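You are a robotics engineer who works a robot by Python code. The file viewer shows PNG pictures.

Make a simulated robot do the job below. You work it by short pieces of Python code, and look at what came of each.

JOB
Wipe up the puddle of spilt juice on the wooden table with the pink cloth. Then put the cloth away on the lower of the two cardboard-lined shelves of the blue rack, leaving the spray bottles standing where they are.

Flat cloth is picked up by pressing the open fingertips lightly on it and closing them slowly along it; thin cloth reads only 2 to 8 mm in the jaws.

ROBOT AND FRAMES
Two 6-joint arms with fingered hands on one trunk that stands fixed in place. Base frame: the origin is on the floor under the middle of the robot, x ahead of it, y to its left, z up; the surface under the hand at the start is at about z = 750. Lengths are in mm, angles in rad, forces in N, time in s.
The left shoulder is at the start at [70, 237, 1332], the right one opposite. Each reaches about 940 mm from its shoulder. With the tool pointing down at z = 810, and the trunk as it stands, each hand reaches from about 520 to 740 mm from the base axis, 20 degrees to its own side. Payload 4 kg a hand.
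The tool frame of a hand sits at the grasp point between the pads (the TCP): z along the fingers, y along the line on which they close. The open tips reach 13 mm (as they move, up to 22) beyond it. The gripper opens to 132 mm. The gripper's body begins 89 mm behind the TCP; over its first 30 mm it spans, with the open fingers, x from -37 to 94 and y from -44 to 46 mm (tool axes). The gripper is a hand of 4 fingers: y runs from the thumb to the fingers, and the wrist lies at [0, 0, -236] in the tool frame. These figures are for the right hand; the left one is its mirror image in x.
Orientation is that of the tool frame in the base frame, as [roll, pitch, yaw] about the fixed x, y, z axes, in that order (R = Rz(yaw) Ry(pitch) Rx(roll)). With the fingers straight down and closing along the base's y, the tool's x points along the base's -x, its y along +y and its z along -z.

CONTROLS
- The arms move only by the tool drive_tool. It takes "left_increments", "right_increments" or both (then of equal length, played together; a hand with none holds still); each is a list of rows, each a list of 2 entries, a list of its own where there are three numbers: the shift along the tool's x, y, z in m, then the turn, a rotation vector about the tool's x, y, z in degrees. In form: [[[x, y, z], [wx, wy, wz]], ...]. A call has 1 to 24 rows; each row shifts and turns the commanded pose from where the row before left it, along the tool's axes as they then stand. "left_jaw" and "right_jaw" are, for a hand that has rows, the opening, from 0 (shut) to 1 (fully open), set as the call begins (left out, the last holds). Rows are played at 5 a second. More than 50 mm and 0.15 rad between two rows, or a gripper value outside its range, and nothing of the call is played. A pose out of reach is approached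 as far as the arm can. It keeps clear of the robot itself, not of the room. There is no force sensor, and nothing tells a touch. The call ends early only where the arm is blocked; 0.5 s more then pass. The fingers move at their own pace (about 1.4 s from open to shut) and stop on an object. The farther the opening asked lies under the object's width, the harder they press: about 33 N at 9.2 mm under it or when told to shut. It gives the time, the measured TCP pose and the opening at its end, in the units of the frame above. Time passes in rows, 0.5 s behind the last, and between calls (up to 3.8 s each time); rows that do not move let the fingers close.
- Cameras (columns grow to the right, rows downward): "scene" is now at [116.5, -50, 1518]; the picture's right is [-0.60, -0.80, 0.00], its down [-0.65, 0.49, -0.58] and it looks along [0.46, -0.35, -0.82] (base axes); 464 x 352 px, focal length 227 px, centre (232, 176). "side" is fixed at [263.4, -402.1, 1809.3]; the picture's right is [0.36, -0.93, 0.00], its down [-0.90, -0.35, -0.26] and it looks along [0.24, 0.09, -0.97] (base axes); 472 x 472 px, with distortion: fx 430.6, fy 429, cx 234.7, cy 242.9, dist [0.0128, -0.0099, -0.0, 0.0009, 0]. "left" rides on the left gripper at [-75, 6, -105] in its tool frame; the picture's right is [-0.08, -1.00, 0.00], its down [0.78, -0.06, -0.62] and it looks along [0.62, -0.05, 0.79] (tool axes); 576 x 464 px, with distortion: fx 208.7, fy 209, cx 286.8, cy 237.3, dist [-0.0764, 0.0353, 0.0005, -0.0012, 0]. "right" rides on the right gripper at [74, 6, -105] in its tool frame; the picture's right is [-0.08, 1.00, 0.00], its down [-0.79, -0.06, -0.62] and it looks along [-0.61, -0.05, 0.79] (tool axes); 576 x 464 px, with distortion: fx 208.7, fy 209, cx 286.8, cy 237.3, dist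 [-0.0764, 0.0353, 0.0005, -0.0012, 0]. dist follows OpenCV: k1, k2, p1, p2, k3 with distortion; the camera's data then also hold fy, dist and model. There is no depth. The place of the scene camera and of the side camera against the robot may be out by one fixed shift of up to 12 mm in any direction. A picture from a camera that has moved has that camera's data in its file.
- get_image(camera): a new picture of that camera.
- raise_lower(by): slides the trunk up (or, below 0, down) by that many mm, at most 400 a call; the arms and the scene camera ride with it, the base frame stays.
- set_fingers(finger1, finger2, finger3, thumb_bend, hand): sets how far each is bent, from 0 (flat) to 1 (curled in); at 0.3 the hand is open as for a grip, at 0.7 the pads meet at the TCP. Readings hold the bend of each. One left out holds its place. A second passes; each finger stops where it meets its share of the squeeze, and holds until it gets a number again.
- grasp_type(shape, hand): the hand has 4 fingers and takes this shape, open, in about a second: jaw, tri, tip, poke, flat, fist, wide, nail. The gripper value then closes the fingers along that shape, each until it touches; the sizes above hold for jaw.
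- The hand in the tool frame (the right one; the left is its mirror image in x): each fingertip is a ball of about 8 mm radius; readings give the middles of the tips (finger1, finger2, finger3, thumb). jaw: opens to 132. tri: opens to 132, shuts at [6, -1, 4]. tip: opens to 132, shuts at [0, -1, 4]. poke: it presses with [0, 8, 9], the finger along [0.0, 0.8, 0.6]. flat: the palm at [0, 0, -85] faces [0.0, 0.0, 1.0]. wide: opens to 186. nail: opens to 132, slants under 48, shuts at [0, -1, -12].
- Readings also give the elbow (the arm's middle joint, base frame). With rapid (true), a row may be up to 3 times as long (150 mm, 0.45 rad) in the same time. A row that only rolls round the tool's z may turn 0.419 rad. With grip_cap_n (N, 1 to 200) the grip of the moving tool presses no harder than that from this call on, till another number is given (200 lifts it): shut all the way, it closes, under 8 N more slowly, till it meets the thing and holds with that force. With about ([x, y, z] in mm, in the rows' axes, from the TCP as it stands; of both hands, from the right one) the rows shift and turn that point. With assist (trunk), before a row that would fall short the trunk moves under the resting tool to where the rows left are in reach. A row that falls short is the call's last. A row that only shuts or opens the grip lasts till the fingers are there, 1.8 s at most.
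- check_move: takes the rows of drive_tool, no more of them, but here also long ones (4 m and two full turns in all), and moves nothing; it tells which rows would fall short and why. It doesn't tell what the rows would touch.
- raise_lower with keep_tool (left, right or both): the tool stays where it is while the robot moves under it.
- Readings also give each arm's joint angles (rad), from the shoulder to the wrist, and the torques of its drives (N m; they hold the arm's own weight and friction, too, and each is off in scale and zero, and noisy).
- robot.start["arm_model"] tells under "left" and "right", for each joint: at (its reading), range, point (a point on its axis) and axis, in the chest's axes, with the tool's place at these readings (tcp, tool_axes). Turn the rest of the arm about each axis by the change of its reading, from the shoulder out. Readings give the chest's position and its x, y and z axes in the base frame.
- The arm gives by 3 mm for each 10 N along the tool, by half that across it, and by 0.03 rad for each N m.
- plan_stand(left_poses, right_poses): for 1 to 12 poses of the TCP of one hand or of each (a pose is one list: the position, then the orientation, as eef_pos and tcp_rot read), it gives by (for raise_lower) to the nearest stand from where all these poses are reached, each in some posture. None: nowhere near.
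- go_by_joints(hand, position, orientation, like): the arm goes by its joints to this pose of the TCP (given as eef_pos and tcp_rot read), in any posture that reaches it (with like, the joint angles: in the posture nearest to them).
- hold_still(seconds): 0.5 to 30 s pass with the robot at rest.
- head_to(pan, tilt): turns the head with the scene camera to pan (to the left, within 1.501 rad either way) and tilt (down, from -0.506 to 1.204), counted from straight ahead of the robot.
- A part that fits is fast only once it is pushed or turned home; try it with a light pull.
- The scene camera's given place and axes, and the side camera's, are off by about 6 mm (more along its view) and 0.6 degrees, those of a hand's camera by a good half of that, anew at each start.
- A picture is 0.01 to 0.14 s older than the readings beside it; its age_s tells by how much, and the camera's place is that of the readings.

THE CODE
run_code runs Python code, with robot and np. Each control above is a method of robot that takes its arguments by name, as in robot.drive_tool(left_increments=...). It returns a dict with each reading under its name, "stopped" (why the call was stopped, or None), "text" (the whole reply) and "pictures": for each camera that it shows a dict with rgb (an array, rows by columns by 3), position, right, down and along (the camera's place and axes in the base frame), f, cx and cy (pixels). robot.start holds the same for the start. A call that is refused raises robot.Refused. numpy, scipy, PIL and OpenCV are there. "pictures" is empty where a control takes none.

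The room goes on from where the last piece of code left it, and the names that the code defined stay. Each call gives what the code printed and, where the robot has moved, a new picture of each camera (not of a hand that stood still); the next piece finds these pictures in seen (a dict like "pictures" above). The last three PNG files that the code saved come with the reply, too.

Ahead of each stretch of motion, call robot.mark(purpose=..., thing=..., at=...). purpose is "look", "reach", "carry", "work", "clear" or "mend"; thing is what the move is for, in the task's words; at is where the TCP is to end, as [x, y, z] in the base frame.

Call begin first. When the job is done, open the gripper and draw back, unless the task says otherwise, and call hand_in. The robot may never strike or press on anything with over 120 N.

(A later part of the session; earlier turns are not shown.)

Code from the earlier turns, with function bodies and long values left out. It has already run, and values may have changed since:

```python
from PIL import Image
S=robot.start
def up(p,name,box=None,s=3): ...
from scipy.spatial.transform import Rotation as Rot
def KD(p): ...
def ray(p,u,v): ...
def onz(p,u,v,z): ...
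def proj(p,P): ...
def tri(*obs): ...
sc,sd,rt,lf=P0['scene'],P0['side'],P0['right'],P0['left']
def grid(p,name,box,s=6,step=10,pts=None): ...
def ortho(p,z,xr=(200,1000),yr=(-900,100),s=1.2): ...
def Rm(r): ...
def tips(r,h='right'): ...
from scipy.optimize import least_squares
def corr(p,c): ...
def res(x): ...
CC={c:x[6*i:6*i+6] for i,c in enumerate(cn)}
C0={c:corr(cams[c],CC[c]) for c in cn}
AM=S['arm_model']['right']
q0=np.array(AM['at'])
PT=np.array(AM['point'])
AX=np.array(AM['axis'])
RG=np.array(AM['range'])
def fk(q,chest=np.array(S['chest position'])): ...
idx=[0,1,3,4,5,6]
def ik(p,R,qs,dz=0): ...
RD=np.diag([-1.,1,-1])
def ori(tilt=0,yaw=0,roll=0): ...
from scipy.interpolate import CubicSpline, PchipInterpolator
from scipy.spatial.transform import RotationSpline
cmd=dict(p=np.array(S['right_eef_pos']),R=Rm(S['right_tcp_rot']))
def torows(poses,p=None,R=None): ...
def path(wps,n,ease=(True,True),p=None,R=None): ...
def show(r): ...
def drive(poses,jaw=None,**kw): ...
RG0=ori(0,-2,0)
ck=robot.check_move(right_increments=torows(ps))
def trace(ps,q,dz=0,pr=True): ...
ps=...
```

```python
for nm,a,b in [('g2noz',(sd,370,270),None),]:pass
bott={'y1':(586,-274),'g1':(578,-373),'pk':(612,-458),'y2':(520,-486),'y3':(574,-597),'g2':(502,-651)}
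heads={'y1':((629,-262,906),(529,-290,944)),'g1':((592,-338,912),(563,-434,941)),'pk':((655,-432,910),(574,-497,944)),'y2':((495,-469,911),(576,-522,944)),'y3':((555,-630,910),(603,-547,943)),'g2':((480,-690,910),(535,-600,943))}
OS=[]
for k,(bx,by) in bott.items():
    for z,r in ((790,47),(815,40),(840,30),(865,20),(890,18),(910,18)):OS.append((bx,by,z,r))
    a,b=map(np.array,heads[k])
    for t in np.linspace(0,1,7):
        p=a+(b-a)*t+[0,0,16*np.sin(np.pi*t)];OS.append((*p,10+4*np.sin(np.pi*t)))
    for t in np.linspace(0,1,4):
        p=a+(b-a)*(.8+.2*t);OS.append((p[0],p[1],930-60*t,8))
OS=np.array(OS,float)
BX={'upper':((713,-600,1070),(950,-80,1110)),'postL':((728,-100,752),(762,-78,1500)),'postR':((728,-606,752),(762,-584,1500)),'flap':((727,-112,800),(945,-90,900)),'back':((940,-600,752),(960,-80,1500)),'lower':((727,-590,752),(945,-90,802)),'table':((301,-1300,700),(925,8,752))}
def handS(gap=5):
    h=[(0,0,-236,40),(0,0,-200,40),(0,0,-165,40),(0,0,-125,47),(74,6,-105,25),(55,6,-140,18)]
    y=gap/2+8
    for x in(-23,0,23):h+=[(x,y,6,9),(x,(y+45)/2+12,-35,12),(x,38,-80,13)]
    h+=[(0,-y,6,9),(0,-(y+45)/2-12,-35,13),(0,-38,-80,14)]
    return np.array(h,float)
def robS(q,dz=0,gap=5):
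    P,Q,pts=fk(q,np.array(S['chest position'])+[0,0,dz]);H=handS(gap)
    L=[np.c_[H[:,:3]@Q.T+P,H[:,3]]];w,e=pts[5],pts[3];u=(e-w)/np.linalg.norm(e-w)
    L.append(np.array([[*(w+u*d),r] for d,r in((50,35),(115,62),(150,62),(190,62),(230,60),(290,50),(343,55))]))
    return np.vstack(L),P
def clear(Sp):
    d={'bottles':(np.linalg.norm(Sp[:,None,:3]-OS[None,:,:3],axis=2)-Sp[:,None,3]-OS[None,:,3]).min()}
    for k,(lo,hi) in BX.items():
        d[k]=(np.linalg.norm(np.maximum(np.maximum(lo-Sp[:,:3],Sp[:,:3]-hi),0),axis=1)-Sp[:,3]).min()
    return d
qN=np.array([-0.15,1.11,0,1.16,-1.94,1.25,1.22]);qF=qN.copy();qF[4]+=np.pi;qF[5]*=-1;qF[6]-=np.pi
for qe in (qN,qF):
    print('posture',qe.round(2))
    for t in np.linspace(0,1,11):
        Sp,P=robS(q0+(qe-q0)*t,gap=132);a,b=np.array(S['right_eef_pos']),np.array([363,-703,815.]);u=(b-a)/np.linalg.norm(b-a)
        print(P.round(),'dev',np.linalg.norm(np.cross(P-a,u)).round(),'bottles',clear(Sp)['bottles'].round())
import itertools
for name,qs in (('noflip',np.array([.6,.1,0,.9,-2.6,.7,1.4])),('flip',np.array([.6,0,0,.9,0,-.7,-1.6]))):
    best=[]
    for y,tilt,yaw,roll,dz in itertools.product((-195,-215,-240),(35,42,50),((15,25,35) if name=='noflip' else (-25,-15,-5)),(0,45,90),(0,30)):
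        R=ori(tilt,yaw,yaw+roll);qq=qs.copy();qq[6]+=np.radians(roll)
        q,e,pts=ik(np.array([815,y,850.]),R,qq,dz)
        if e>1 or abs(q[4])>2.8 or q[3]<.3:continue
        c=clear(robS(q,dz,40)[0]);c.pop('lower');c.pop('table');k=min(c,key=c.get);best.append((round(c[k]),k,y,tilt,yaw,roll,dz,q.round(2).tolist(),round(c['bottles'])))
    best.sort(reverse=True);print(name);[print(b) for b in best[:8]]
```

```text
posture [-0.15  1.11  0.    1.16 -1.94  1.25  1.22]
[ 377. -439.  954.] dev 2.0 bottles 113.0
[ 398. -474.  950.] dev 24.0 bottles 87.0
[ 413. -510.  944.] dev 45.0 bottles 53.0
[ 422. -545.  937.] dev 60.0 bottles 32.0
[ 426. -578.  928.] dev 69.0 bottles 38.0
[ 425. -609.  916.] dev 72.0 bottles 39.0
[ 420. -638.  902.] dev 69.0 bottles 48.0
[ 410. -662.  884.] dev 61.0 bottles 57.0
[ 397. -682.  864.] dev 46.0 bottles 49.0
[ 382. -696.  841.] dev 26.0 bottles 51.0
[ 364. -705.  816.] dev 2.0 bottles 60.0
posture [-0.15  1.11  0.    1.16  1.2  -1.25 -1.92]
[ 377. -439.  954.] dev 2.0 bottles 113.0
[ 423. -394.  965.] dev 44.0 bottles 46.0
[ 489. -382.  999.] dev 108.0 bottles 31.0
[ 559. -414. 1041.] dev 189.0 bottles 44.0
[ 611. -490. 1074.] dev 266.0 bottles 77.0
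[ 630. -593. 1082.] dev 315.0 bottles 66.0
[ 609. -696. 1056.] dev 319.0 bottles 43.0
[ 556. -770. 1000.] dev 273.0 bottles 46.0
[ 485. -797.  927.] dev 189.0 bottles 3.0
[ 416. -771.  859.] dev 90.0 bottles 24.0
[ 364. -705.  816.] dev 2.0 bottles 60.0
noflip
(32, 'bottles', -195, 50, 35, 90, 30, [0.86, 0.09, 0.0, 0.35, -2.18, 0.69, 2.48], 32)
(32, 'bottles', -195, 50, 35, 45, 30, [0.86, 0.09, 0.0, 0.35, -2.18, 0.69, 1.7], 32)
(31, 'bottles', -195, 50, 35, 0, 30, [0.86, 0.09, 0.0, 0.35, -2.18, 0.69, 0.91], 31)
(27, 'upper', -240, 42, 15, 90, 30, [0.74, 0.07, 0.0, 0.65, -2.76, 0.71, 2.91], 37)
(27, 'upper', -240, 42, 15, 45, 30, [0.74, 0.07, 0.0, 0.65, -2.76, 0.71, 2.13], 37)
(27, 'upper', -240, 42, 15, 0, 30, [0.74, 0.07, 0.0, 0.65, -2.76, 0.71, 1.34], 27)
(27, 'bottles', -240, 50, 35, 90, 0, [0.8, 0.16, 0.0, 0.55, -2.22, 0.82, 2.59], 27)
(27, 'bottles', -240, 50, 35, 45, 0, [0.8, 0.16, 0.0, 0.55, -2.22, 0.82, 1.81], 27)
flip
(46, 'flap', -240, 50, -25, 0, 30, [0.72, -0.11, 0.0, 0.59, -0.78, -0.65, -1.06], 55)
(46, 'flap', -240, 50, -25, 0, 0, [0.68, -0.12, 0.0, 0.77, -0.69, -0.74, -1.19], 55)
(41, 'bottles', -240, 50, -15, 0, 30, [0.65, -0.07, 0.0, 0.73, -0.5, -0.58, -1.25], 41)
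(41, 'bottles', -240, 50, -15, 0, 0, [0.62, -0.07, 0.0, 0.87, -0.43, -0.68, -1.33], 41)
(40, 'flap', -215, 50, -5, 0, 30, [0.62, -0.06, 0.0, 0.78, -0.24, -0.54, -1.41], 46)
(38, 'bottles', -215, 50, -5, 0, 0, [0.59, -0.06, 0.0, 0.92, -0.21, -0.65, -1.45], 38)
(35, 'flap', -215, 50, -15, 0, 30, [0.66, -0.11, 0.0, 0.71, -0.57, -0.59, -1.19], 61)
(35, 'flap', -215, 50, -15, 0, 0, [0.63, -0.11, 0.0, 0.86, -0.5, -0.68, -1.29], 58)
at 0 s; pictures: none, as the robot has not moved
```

```python
print('g2 tail',tri((C0['sd'],396.5,308.5),(C0['rt'],88,291)),'g2 noz',onz(C0['sd'],370,269,943).round(),'g2 trig',onz(C0['sd'],357,272,870).round(),'y3tail',onz(C0['sd'],383,265,910).round(),'ptail',onz(C0['sd'],306.5,200,910).round())
tgt=np.array([360,-703,835.]);qe,e,_=ik(tgt,RG0,qN)
cl=[clear(robS(q0+(qe-q0)*t,gap=132)[0])['bottles'] for t in np.linspace(0,1,21)];print(qe.round(2),e,np.round(cl))
g2t=tri((C0['sd'],396.5,308.5),(C0['rt'],88,291))[0]
if min(cl)>28 and g2t[0]>470:
    robot.mark(purpose='reach',thing='pink cloth',at=[363,-703,775])
    r=robot.go_by_joints(hand='right',position=tgt.tolist(),orientation=Rot.from_matrix(RG0).as_euler('xyz').tolist(),like=qe.tolist())
    cmd['p'],cmd['R']=tgt,RG0;show(r);print(r['text'])
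```

```text
g2 tail (array([ 483.6, -681.2,  911.3]), [0.3, 0.3]) g2 noz [ 534. -600.  943.] g2 trig [ 540. -592.  870.] y3tail [ 563. -630.  910.] ptail [ 644. -432.  910.]
[-0.23  1.19  0.    1.22 -1.86  1.23  1.26] 1.4053480125190515e-12 [113. 109.  91.  75.  60.  48.  40.  37.  39.  46.  48.  47.  51.  59.
  65.  66.  62.  60.  61.  64.  69.]
t 2.5 stop None pos [360.5, -703.1, 834.4] err [ 0.5 -0.1 -0.6] [ 0.001 -0.005 -0.001] gap 132.1
  tips [[22.7, 73.8, 5.1], [0.3, 73.8, 5.9], [-23.1, 74.2, 5.5], [0.1, -75.4, 3.8]] bend [0.3, 0.3, 0.3, 0.3]
  q [-0.241, 1.194, 0.0, 1.23, -1.847, 1.216, 1.269] tau [6.04, 20.82, -0.64, 1.05, -0.06, -0.09, 0.01] chest [0.1, -0.2, 1332.0]
time_s: 2.5
left_eef_pos: [698.7, 236.3, 948.2]
left_tcp_rot: [3.141, -0.001, 3.142]
left_finger_gap: 131.9
left_shape: jaw
left_bend: [0.3, 0.3, 0.3, 0.3]
left_fingertips: [[-23.1, 74.1, 4.4], [0.1, 74.3, 5.9], [22.8, 73.9, 5.3], [-0.7, -75.9, 4.5]]
left_joint angles: [0.857, 0.0, 0.0, 0.991, 0.0, -1.848, 1.571]
left_joint torques: [23.33, -1.16, -0.56, 8.0, 0.2, 0.02, -0.14]
left_elbow: [362.2, 238.9, 1124.3]
right_eef_pos: [360.5, -703.1, 834.4]
right_tcp_rot: [3.14, 0.005, 3.106]
right_finger_gap: 132.1
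right_shape: jaw
right_bend: [0.3, 0.3, 0.3, 0.3]
right_fingertips: [[22.7, 73.8, 5.1], [0.3, 73.8, 5.9], [-23.1, 74.2, 5.5], [0.1, -75.4, 3.8]]
right_joint angles: [-0.241, 1.194, 0.0, 1.23, -1.847, 1.216, 1.269]
right_joint torques: [6.04, 20.82, -0.64, 1.05, -0.06, -0.09, 0.01]
right_elbow: [69.0, -569.2, 1199.7]
trunk travel left (down, up): [-814.0, 126.0]
chest position: [0.1, -0.2, 1332.0]
chest axes: [[1.0, -0.0003, -0.0002], [0.0003, 1.0, 0.0001], [0.0002, -0.0001, 1.0]]
head pan, tilt: [-0.648, 0.955]
at 3 s; pictures: scene, right, side
```

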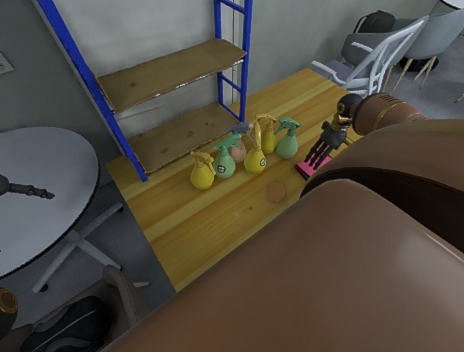

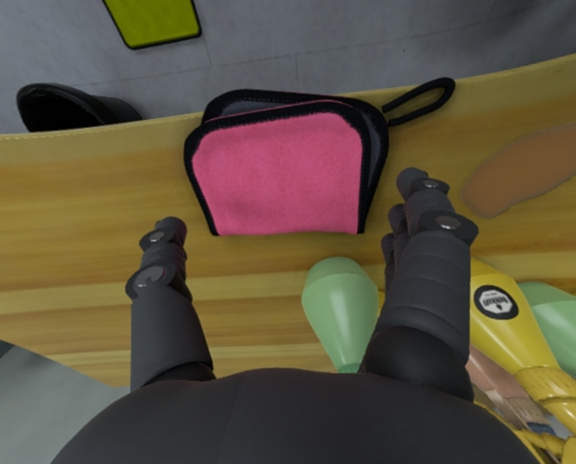

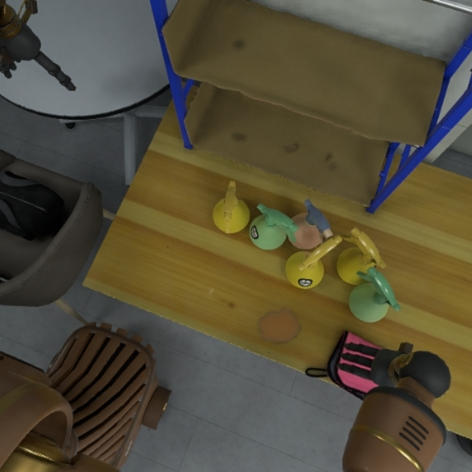

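```python
P1=dict(seen);r1=corr(P1['right'],CC['rt'])
grid(P1['right'],'a.png',(170,60,470,260),4.5)
for z in (760,770):
    A=ortho(C0['rt'],z,(270,450),(-810,-550),3);B=ortho(r1,z,(270,450),(-810,-550),3)
    Image.fromarray(np.hstack([A,B])).save(f'z{z}.png')
```

```text
at 3 s; pictures: a.png, z760.png, z770.png
```

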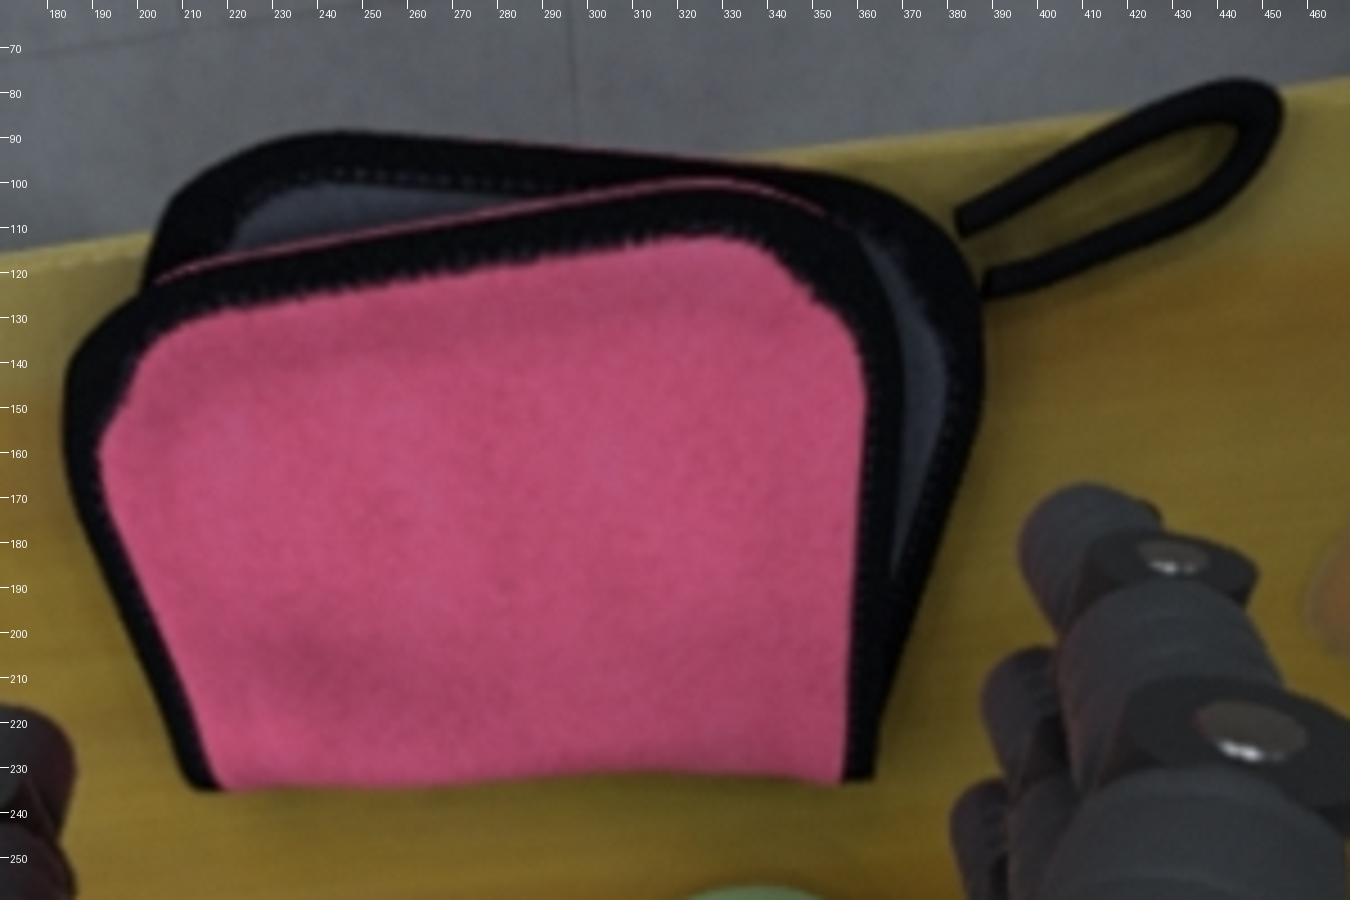

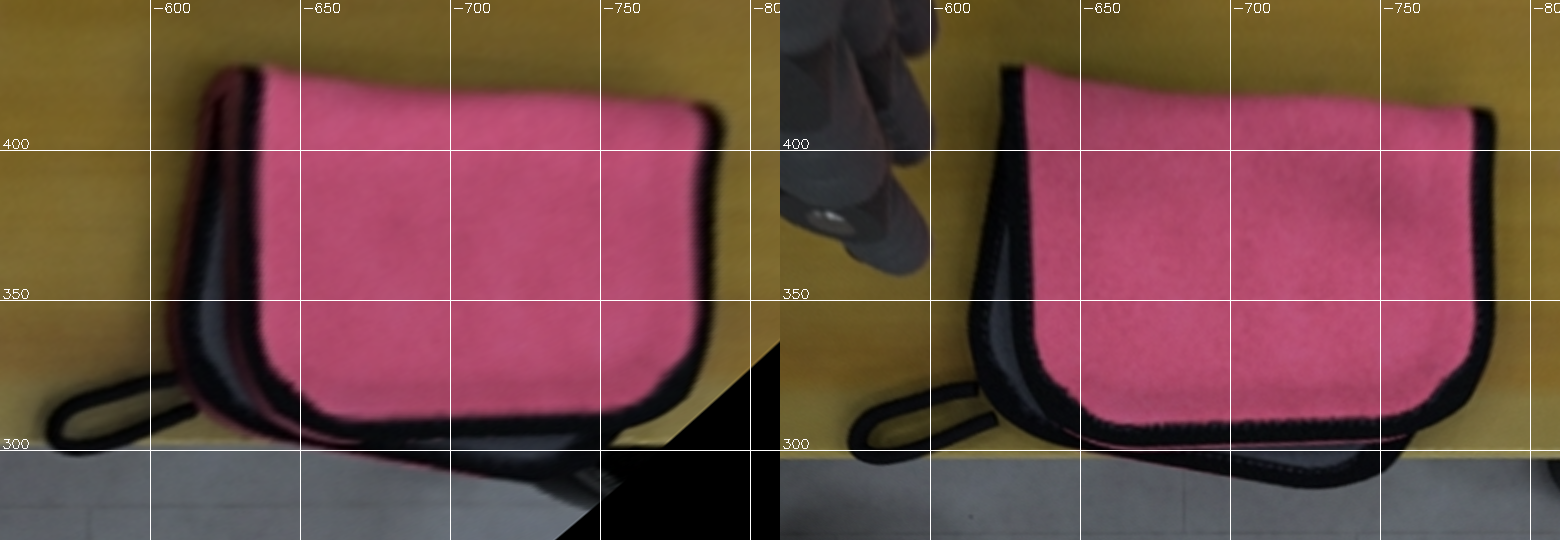

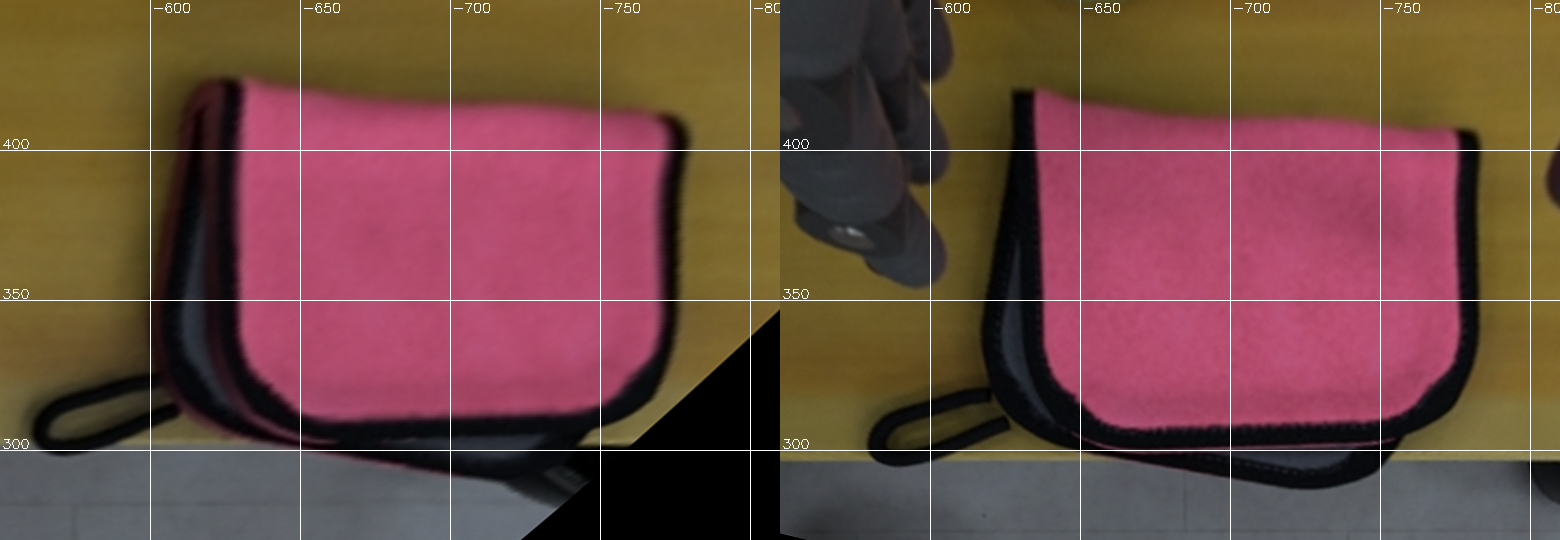

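```python
robot.mark(purpose='reach',thing='pink cloth',at=[367,-703,782])
ps=path([((366,-703,805),RG0),((367,-703,782),RG0)],7)
r=drive(ps,jaw=0.68)
print(tips(r).round(1))
```

```text
t 4.4 stop None pos [366.8, -701.4, 783.0] err [-0.2  1.6  1. ] [ 0.    -0.004  0.   ] gap 88.4
  tips [[22.3, 51.3, 6.8], [0.1, 51.8, 6.3], [-23.0, 52.5, 6.3], [-0.3, -53.4, 4.0]] bend [0.43, 0.43, 0.43, 0.44]
  q [-0.07, 1.009, 0.0, 1.068, -2.042, 1.246, 1.164] tau [8.64, 20.27, -0.61, 2.33, 0.17, -0.1, 0.05] chest [-1.4, 0.4, 1331.2]
[[ 346.3 -649.4  776.1]
 [ 368.5 -649.6  776.7]
 [ 391.6 -649.7  776.8]
 [ 365.3 -754.8  779. ]]
at 4 s; pictures: scene, right, side
```

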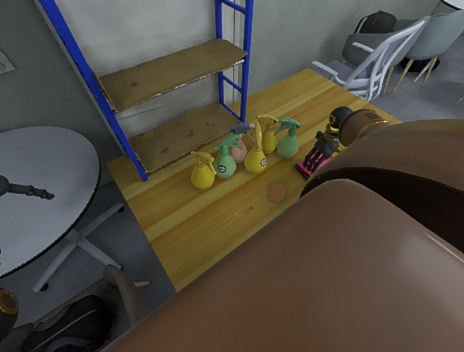

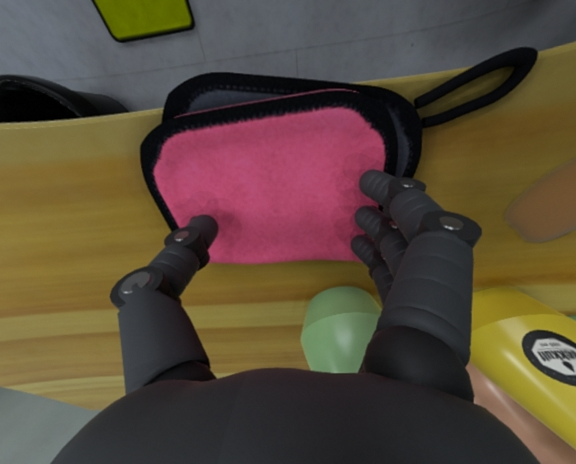

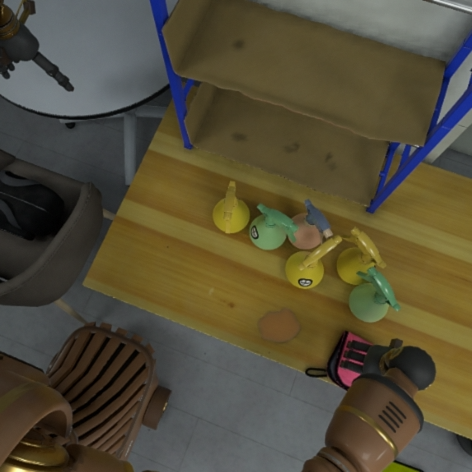

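```python
RG1=Rot.from_euler('x',1.0,degrees=True).as_matrix()@RG0
r=drive(path([((367,-704,773),RG1)],3,ease=(False,True)))
print(tips(r).round(1))
```

```text
t 5.5 stop None pos [367.1, -703.7, 773.4] err [0.1 0.3 0.4] [-0.003 -0.002 -0.005] gap 88.9
  tips [[22.3, 51.3, 6.8], [0.1, 51.8, 6.3], [-23.0, 52.5, 6.3], [0.0, -53.4, 3.5]] bend [0.43, 0.43, 0.43, 0.43]
  q [-0.019, 0.977, 0.0, 1.005, -2.066, 1.257, 1.119] tau [7.08, 20.19, -0.12, 2.87, 0.19, -0.09, 0.09] chest [-0.4, -0.3, 1332.3]
[[ 346.9 -651.5  767.3]
 [ 369.1 -651.9  767.9]
 [ 392.2 -652.1  767.9]
 [ 365.  -757.   769.1]]
at 6 s; pictures: scene, right, side
```

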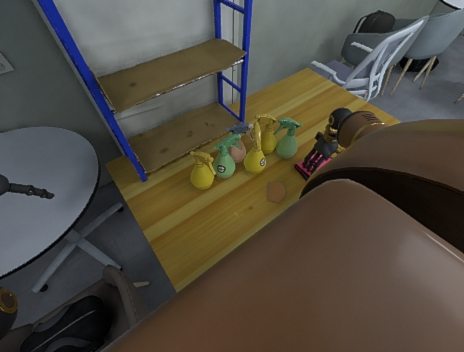

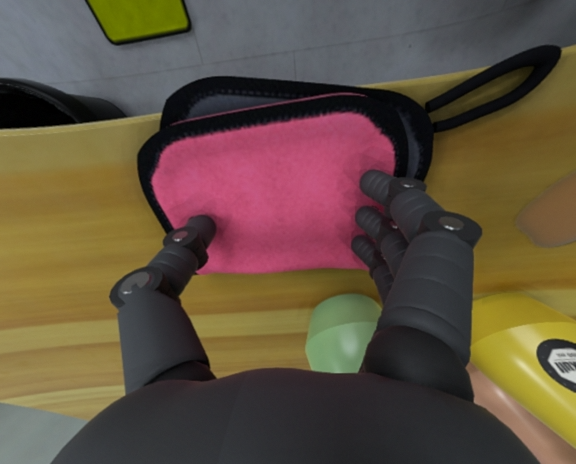

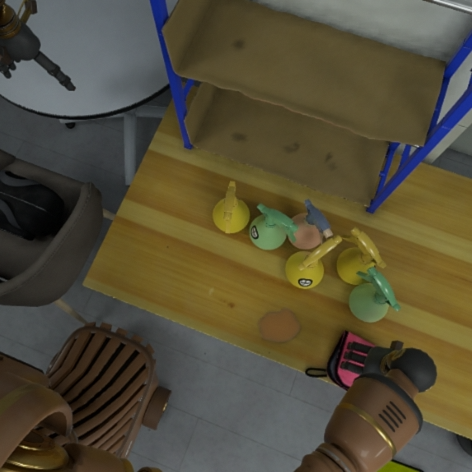

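```python
Pa=dict(seen)
r=drive(path([((367,-704,768),RG1)],2,ease=(False,True)))
print(tips(r).round(1))
```

```text
t 7.3 stop None pos [367.4, -703.8, 770.1] err [0.4 0.2 2.1] [-0.003 -0.002 -0.006] gap 88.9
  tips [[23.2, 52.2, 5.2], [0.1, 51.8, 6.3], [-23.0, 52.5, 6.3], [0.0, -53.4, 3.5]] bend [0.43, 0.43, 0.43, 0.43]
  q [-0.009, 0.967, 0.0, 0.99, -2.075, 1.253, 1.108] tau [6.44, 17.41, -0.11, 1.91, -0.12, -0.01, -0.07] chest [-0.7, -0.0, 1332.4]
[[ 346.3 -650.6  765.6]
 [ 369.4 -652.   764.6]
 [ 392.5 -652.2  764.6]
 [ 365.2 -757.1  765.8]]
at 7 s; pictures: scene, right, side
```

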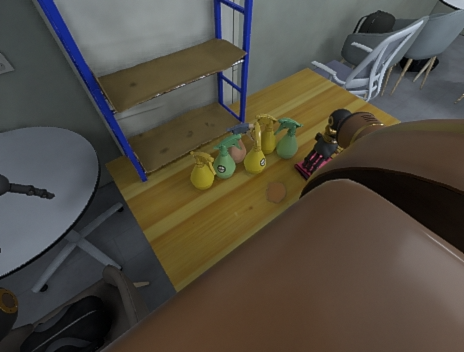

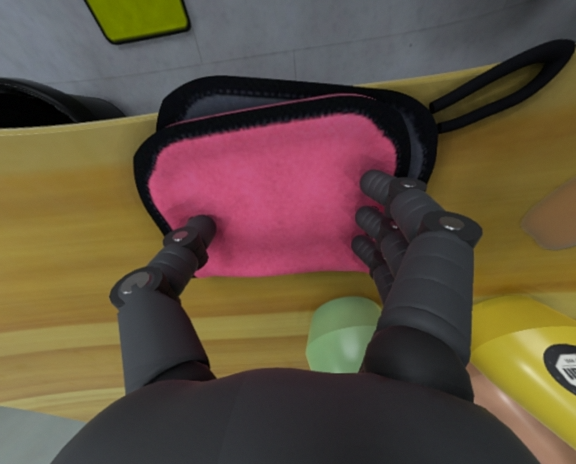

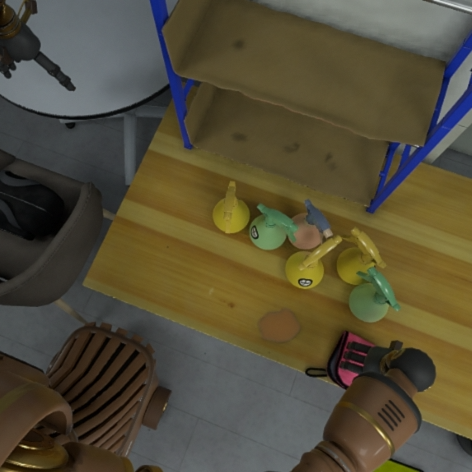

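```python
robot.mark(purpose='reach',thing='pink cloth',at=[367,-704,768])
for j in (0.55,0.42,0.30):
    r=drive([(cmd['p'],cmd['R'])],jaw=j)
```

```text
t 8.1 stop None pos [367.4, -703.6, 769.9] err [0.4 0.4 1.9] [-0.003 -0.002 -0.005] gap 81.8
  tips [[22.7, 46.7, 4.9], [-0.5, 47.6, 4.6], [-22.8, 48.3, 5.0], [-0.1, -49.4, 3.0]] bend [0.46, 0.46, 0.46, 0.45]
  q [-0.009, 0.967, 0.0, 0.991, -2.075, 1.253, 1.11] tau [6.39, 19.04, -0.96, 1.9, -0.04, -0.09, 0.1] chest [-0.6, 0.1, 1332.3]
t 8.9 stop None pos [367.7, -703.8, 768.6] err [0.7 0.2 0.6] [-0.002 -0.002 -0.006] gap 30.2
  tips [[23.8, 18.3, 3.0], [-0.1, 20.6, 3.0], [-22.5, 17.9, 1.8], [0.8, -11.1, -2.9]] bend [0.65, 0.63, 0.65, 0.64]
  q [-0.009, 0.967, 0.0, 0.988, -2.075, 1.251, 1.108] tau [8.14, 19.29, -0.58, 1.18, -0.16, -0.08, 0.01] chest [-0.4, -0.2, 1332.2]
t 10.3 stop None pos [368.7, -704.9, 769.8] err [ 1.7 -0.9  1.8] [-0.003  0.    -0.003] gap 39.1
  tips [[22.8, 27.4, 4.9], [-0.1, 27.9, 4.4], [-23.0, 28.1, 5.5], [0.1, -28.0, 3.1]] bend [0.58, 0.58, 0.58, 0.59]
  q [-0.01, 0.969, 0.0, 0.991, -2.075, 1.251, 1.11] tau [6.45, 17.71, -0.14, 1.91, -0.03, -0.03, -0.15] chest [-0.7, 0.2, 1332.3]
at 10 s; pictures: scene, right, side
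```

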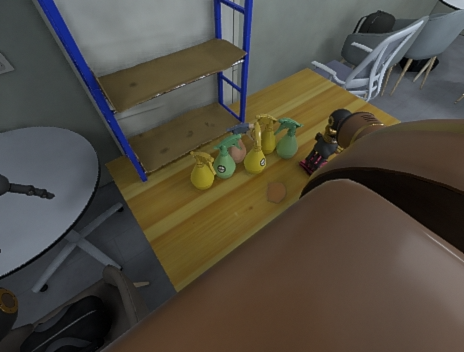

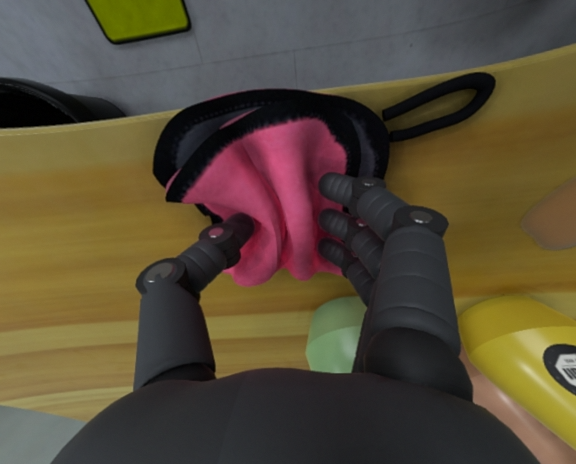

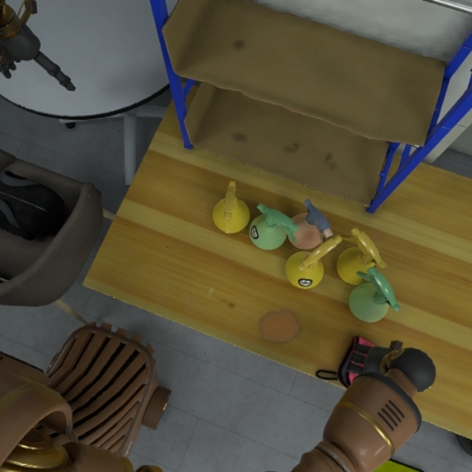

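```python
r=drive([(cmd['p'],cmd['R'])],jaw=0.16)
r=drive([(cmd['p'],cmd['R'])]*2,jaw=0.0)
```

```text
t 11.6 stop None pos [368.5, -704.6, 769.3] err [ 1.5 -0.6  1.3] [-0.003  0.    -0.002] gap 17.9
  tips [[22.7, 15.4, 4.4], [-0.2, 18.0, 5.1], [-22.9, 14.2, 3.7], [-0.1, -12.8, 1.1]] bend [0.67, 0.64, 0.67, 0.66]
  q [-0.007, 0.967, 0.0, 0.988, -2.077, 1.253, 1.108] tau [6.53, 18.53, -0.57, 2.16, 0.07, -0.11, 0.02] chest [-0.7, 0.3, 1332.3]
t 12.7 stop None pos [367.2, -703.6, 768.6] err [0.2 0.4 0.6] [-0.001  0.    -0.002] gap 12.8
  tips [[23.2, 8.7, 2.6], [-0.2, 16.2, 5.0], [-22.9, 8.7, 2.5], [0.2, -9.3, 1.2]] bend [0.7, 0.65, 0.7, 0.67]
  q [-0.007, 0.967, 0.0, 0.988, -2.075, 1.253, 1.107] tau [7.15, 18.16, -0.15, 1.76, -0.17, -0.07, -0.03] chest [-0.6, 0.2, 1332.3]
at 13 s; pictures: scene, right, side
```

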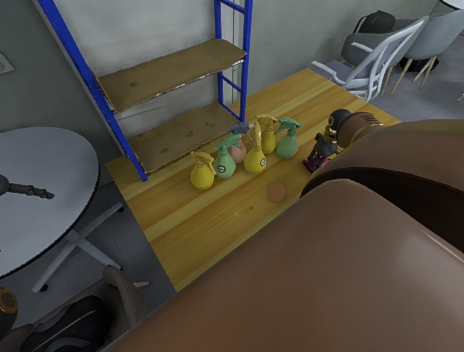

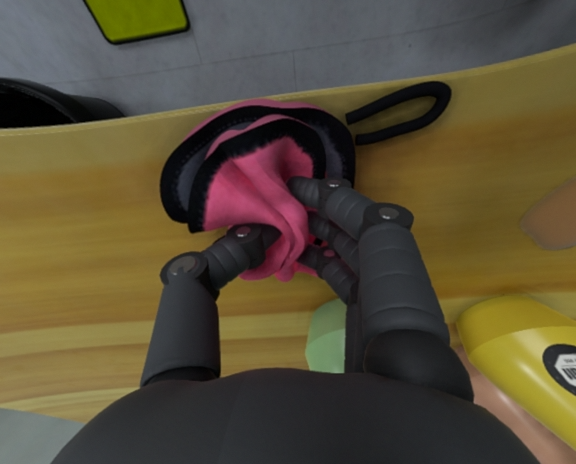

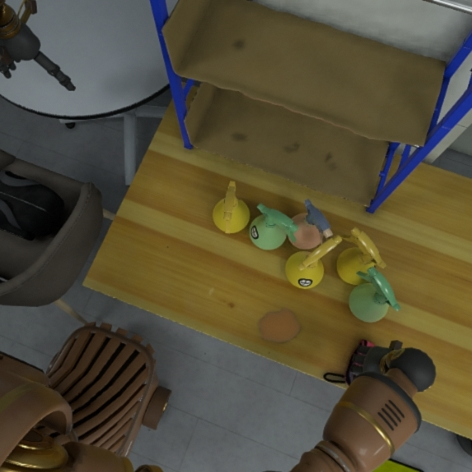

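```python
P2=dict(seen);r2=corr(P2['right'],CC['rt'])
grid(P2['right'],'a.png',(140,60,470,320),4)
Image.fromarray(ortho(r2,757,(270,480),(-810,-400),3)).save('b.png')
ps=path([((385,-630,769),RG1),((394,-560,769),RG1),((394,-400,769),RG1)],22)
_=trace(ps[::3],np.array(r['right_joint angles']))
print(robot.check_move(right_increments=torows(ps))['text'])
```

```text
[ 368. -702.  768.] [-0.    0.96  0.    0.99 -2.08  1.26  1.1 ] 0.0 elbow [ 100. -530. 1127.]
[ 376. -674.  769.] [-0.05  0.96  0.    1.1  -2.1   1.27  1.2 ] 0.0 elbow [  91. -528. 1124.]
[ 386. -624.  769.] [-0.1   0.93  0.    1.27 -2.15  1.3   1.35] 0.0 elbow [  79. -523. 1115.]
[ 394. -571.  769.] [-0.13  0.88  0.    1.42 -2.22  1.35  1.48] 0.0 elbow [  70. -512. 1101.]
[ 394. -518.  769.] [-0.16  0.81  0.    1.56 -2.31  1.4   1.59] 0.0 elbow [  61. -496. 1084.]
[ 394. -465.  769.] [-0.17  0.72  0.    1.67 -2.42  1.48  1.67] 0.0 elbow [  55. -471. 1060.]
[ 394. -418.  769.] [-0.16  0.61  0.    1.75 -2.53  1.55  1.71] 0.0 elbow [  53. -440. 1036.]
[ 394. -400.  769.] [-0.16  0.56  0.    1.78 -2.58  1.59  1.71] 0.0 elbow [  52. -425. 1026.]
every row is in reach
right fingertips at the last pose, as now bent (base frame): [[371.0, -390.0, 766.0], [395.0, -384.0, 764.0], [417.0, -392.0, 766.0], [394.0, -410.0, 768.0]]
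at 13 s; pictures: scene, side, a.png, b.png
```

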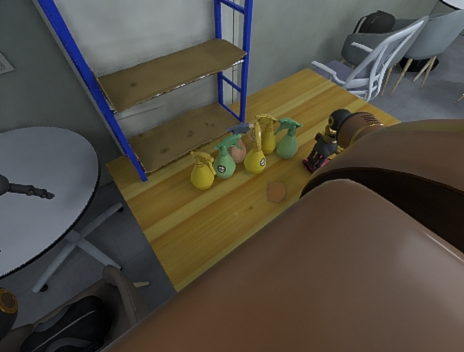

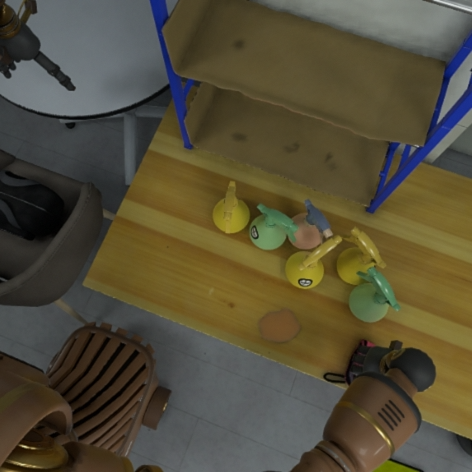

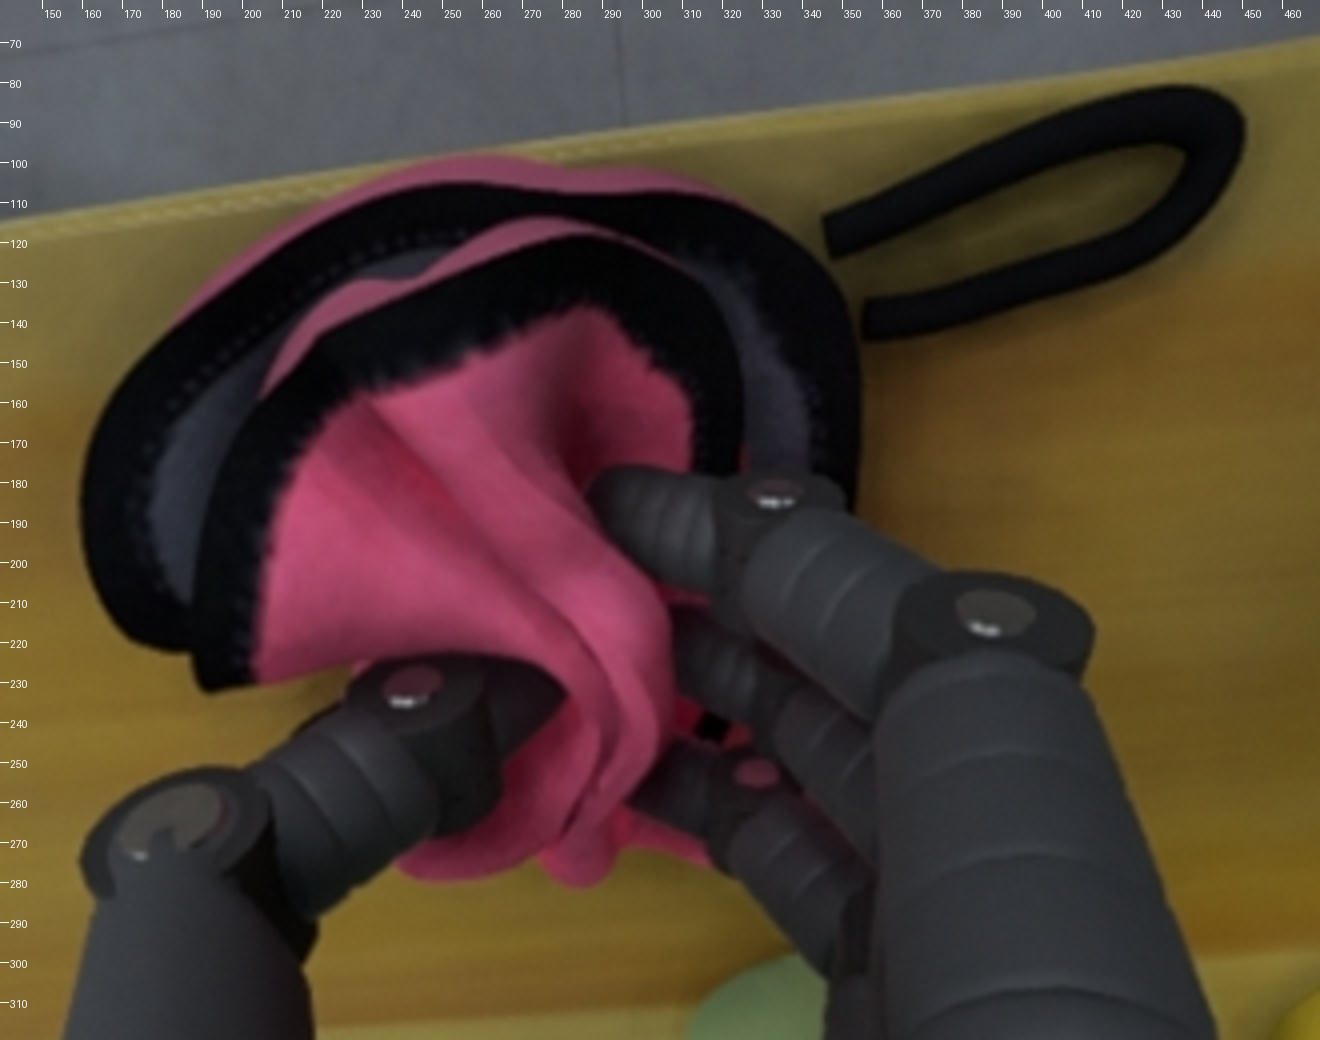

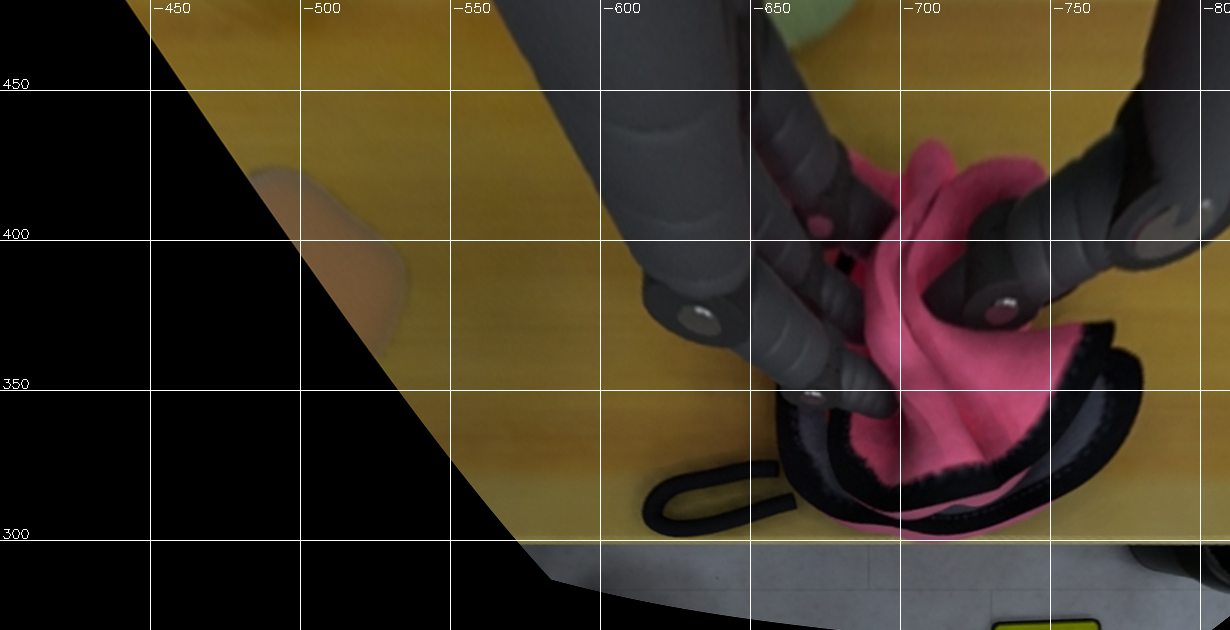

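```python
robot.mark(purpose='work',thing='puddle of spilt juice',at=[391,-365,768])
ps=path([((380,-640,769),RG1),((391,-570,768),RG1),((391,-365,768),RG1)],24)
r=drive(ps)
```

```text
t 18.1 stop None pos [392.5, -366.8, 770.4] err [ 1.5 -1.8  2.4] [-0.003  0.    -0.002] gap 12.3
  tips [[23.3, 7.8, 2.7], [-0.2, 16.2, 5.0], [-22.9, 7.9, 2.6], [0.2, -9.3, 1.2]] bend [0.71, 0.65, 0.71, 0.67]
  q [-0.161, 0.456, 0.0, 1.827, -2.677, 1.639, 1.723] tau [6.15, 5.74, -0.3, 5.15, 0.52, -0.02, 0.01] chest [-0.6, -0.5, 1332.3]
at 18 s; pictures: scene, right, side
```

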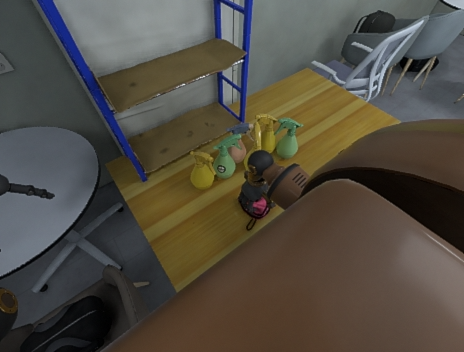

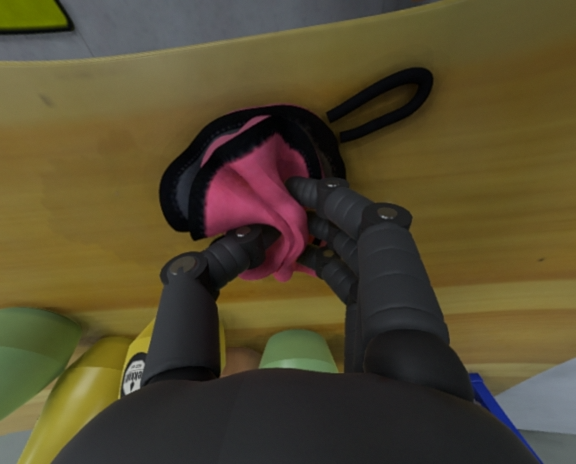

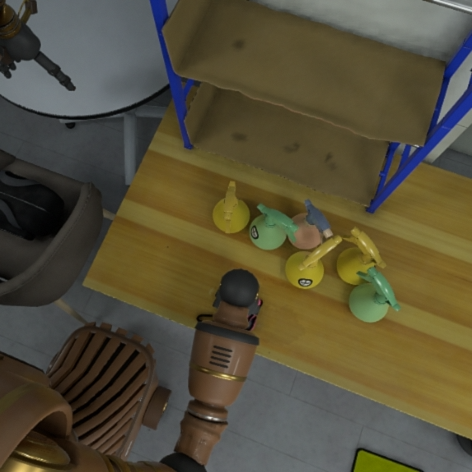

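```python
P3=dict(seen);r3=corr(P3['right'],CC['rt'])
def enh(im,g=2.5):
    im=im.astype(float);m=np.median(im.reshape(-1,3),0);return np.clip((im-m)*g+m*1.2,0,255).astype(np.uint8)
Image.fromarray(enh(ortho(r3,752,(290,480),(-620,-280),4),2)).save('a.png')
A=ortho(corr(P2['side'],CC['sd']),752,(290,480),(-620,-280),3);B=ortho(corr(P3['side'],CC['sd']),752,(290,480),(-620,-280),3)
Image.fromarray(enh(np.vstack([A,B]))).save('b.png')
grid(P3['right'],'c.png',(0,60,300,320),4.5)
```

```text
at 18 s; pictures: a.png, b.png, c.png
```

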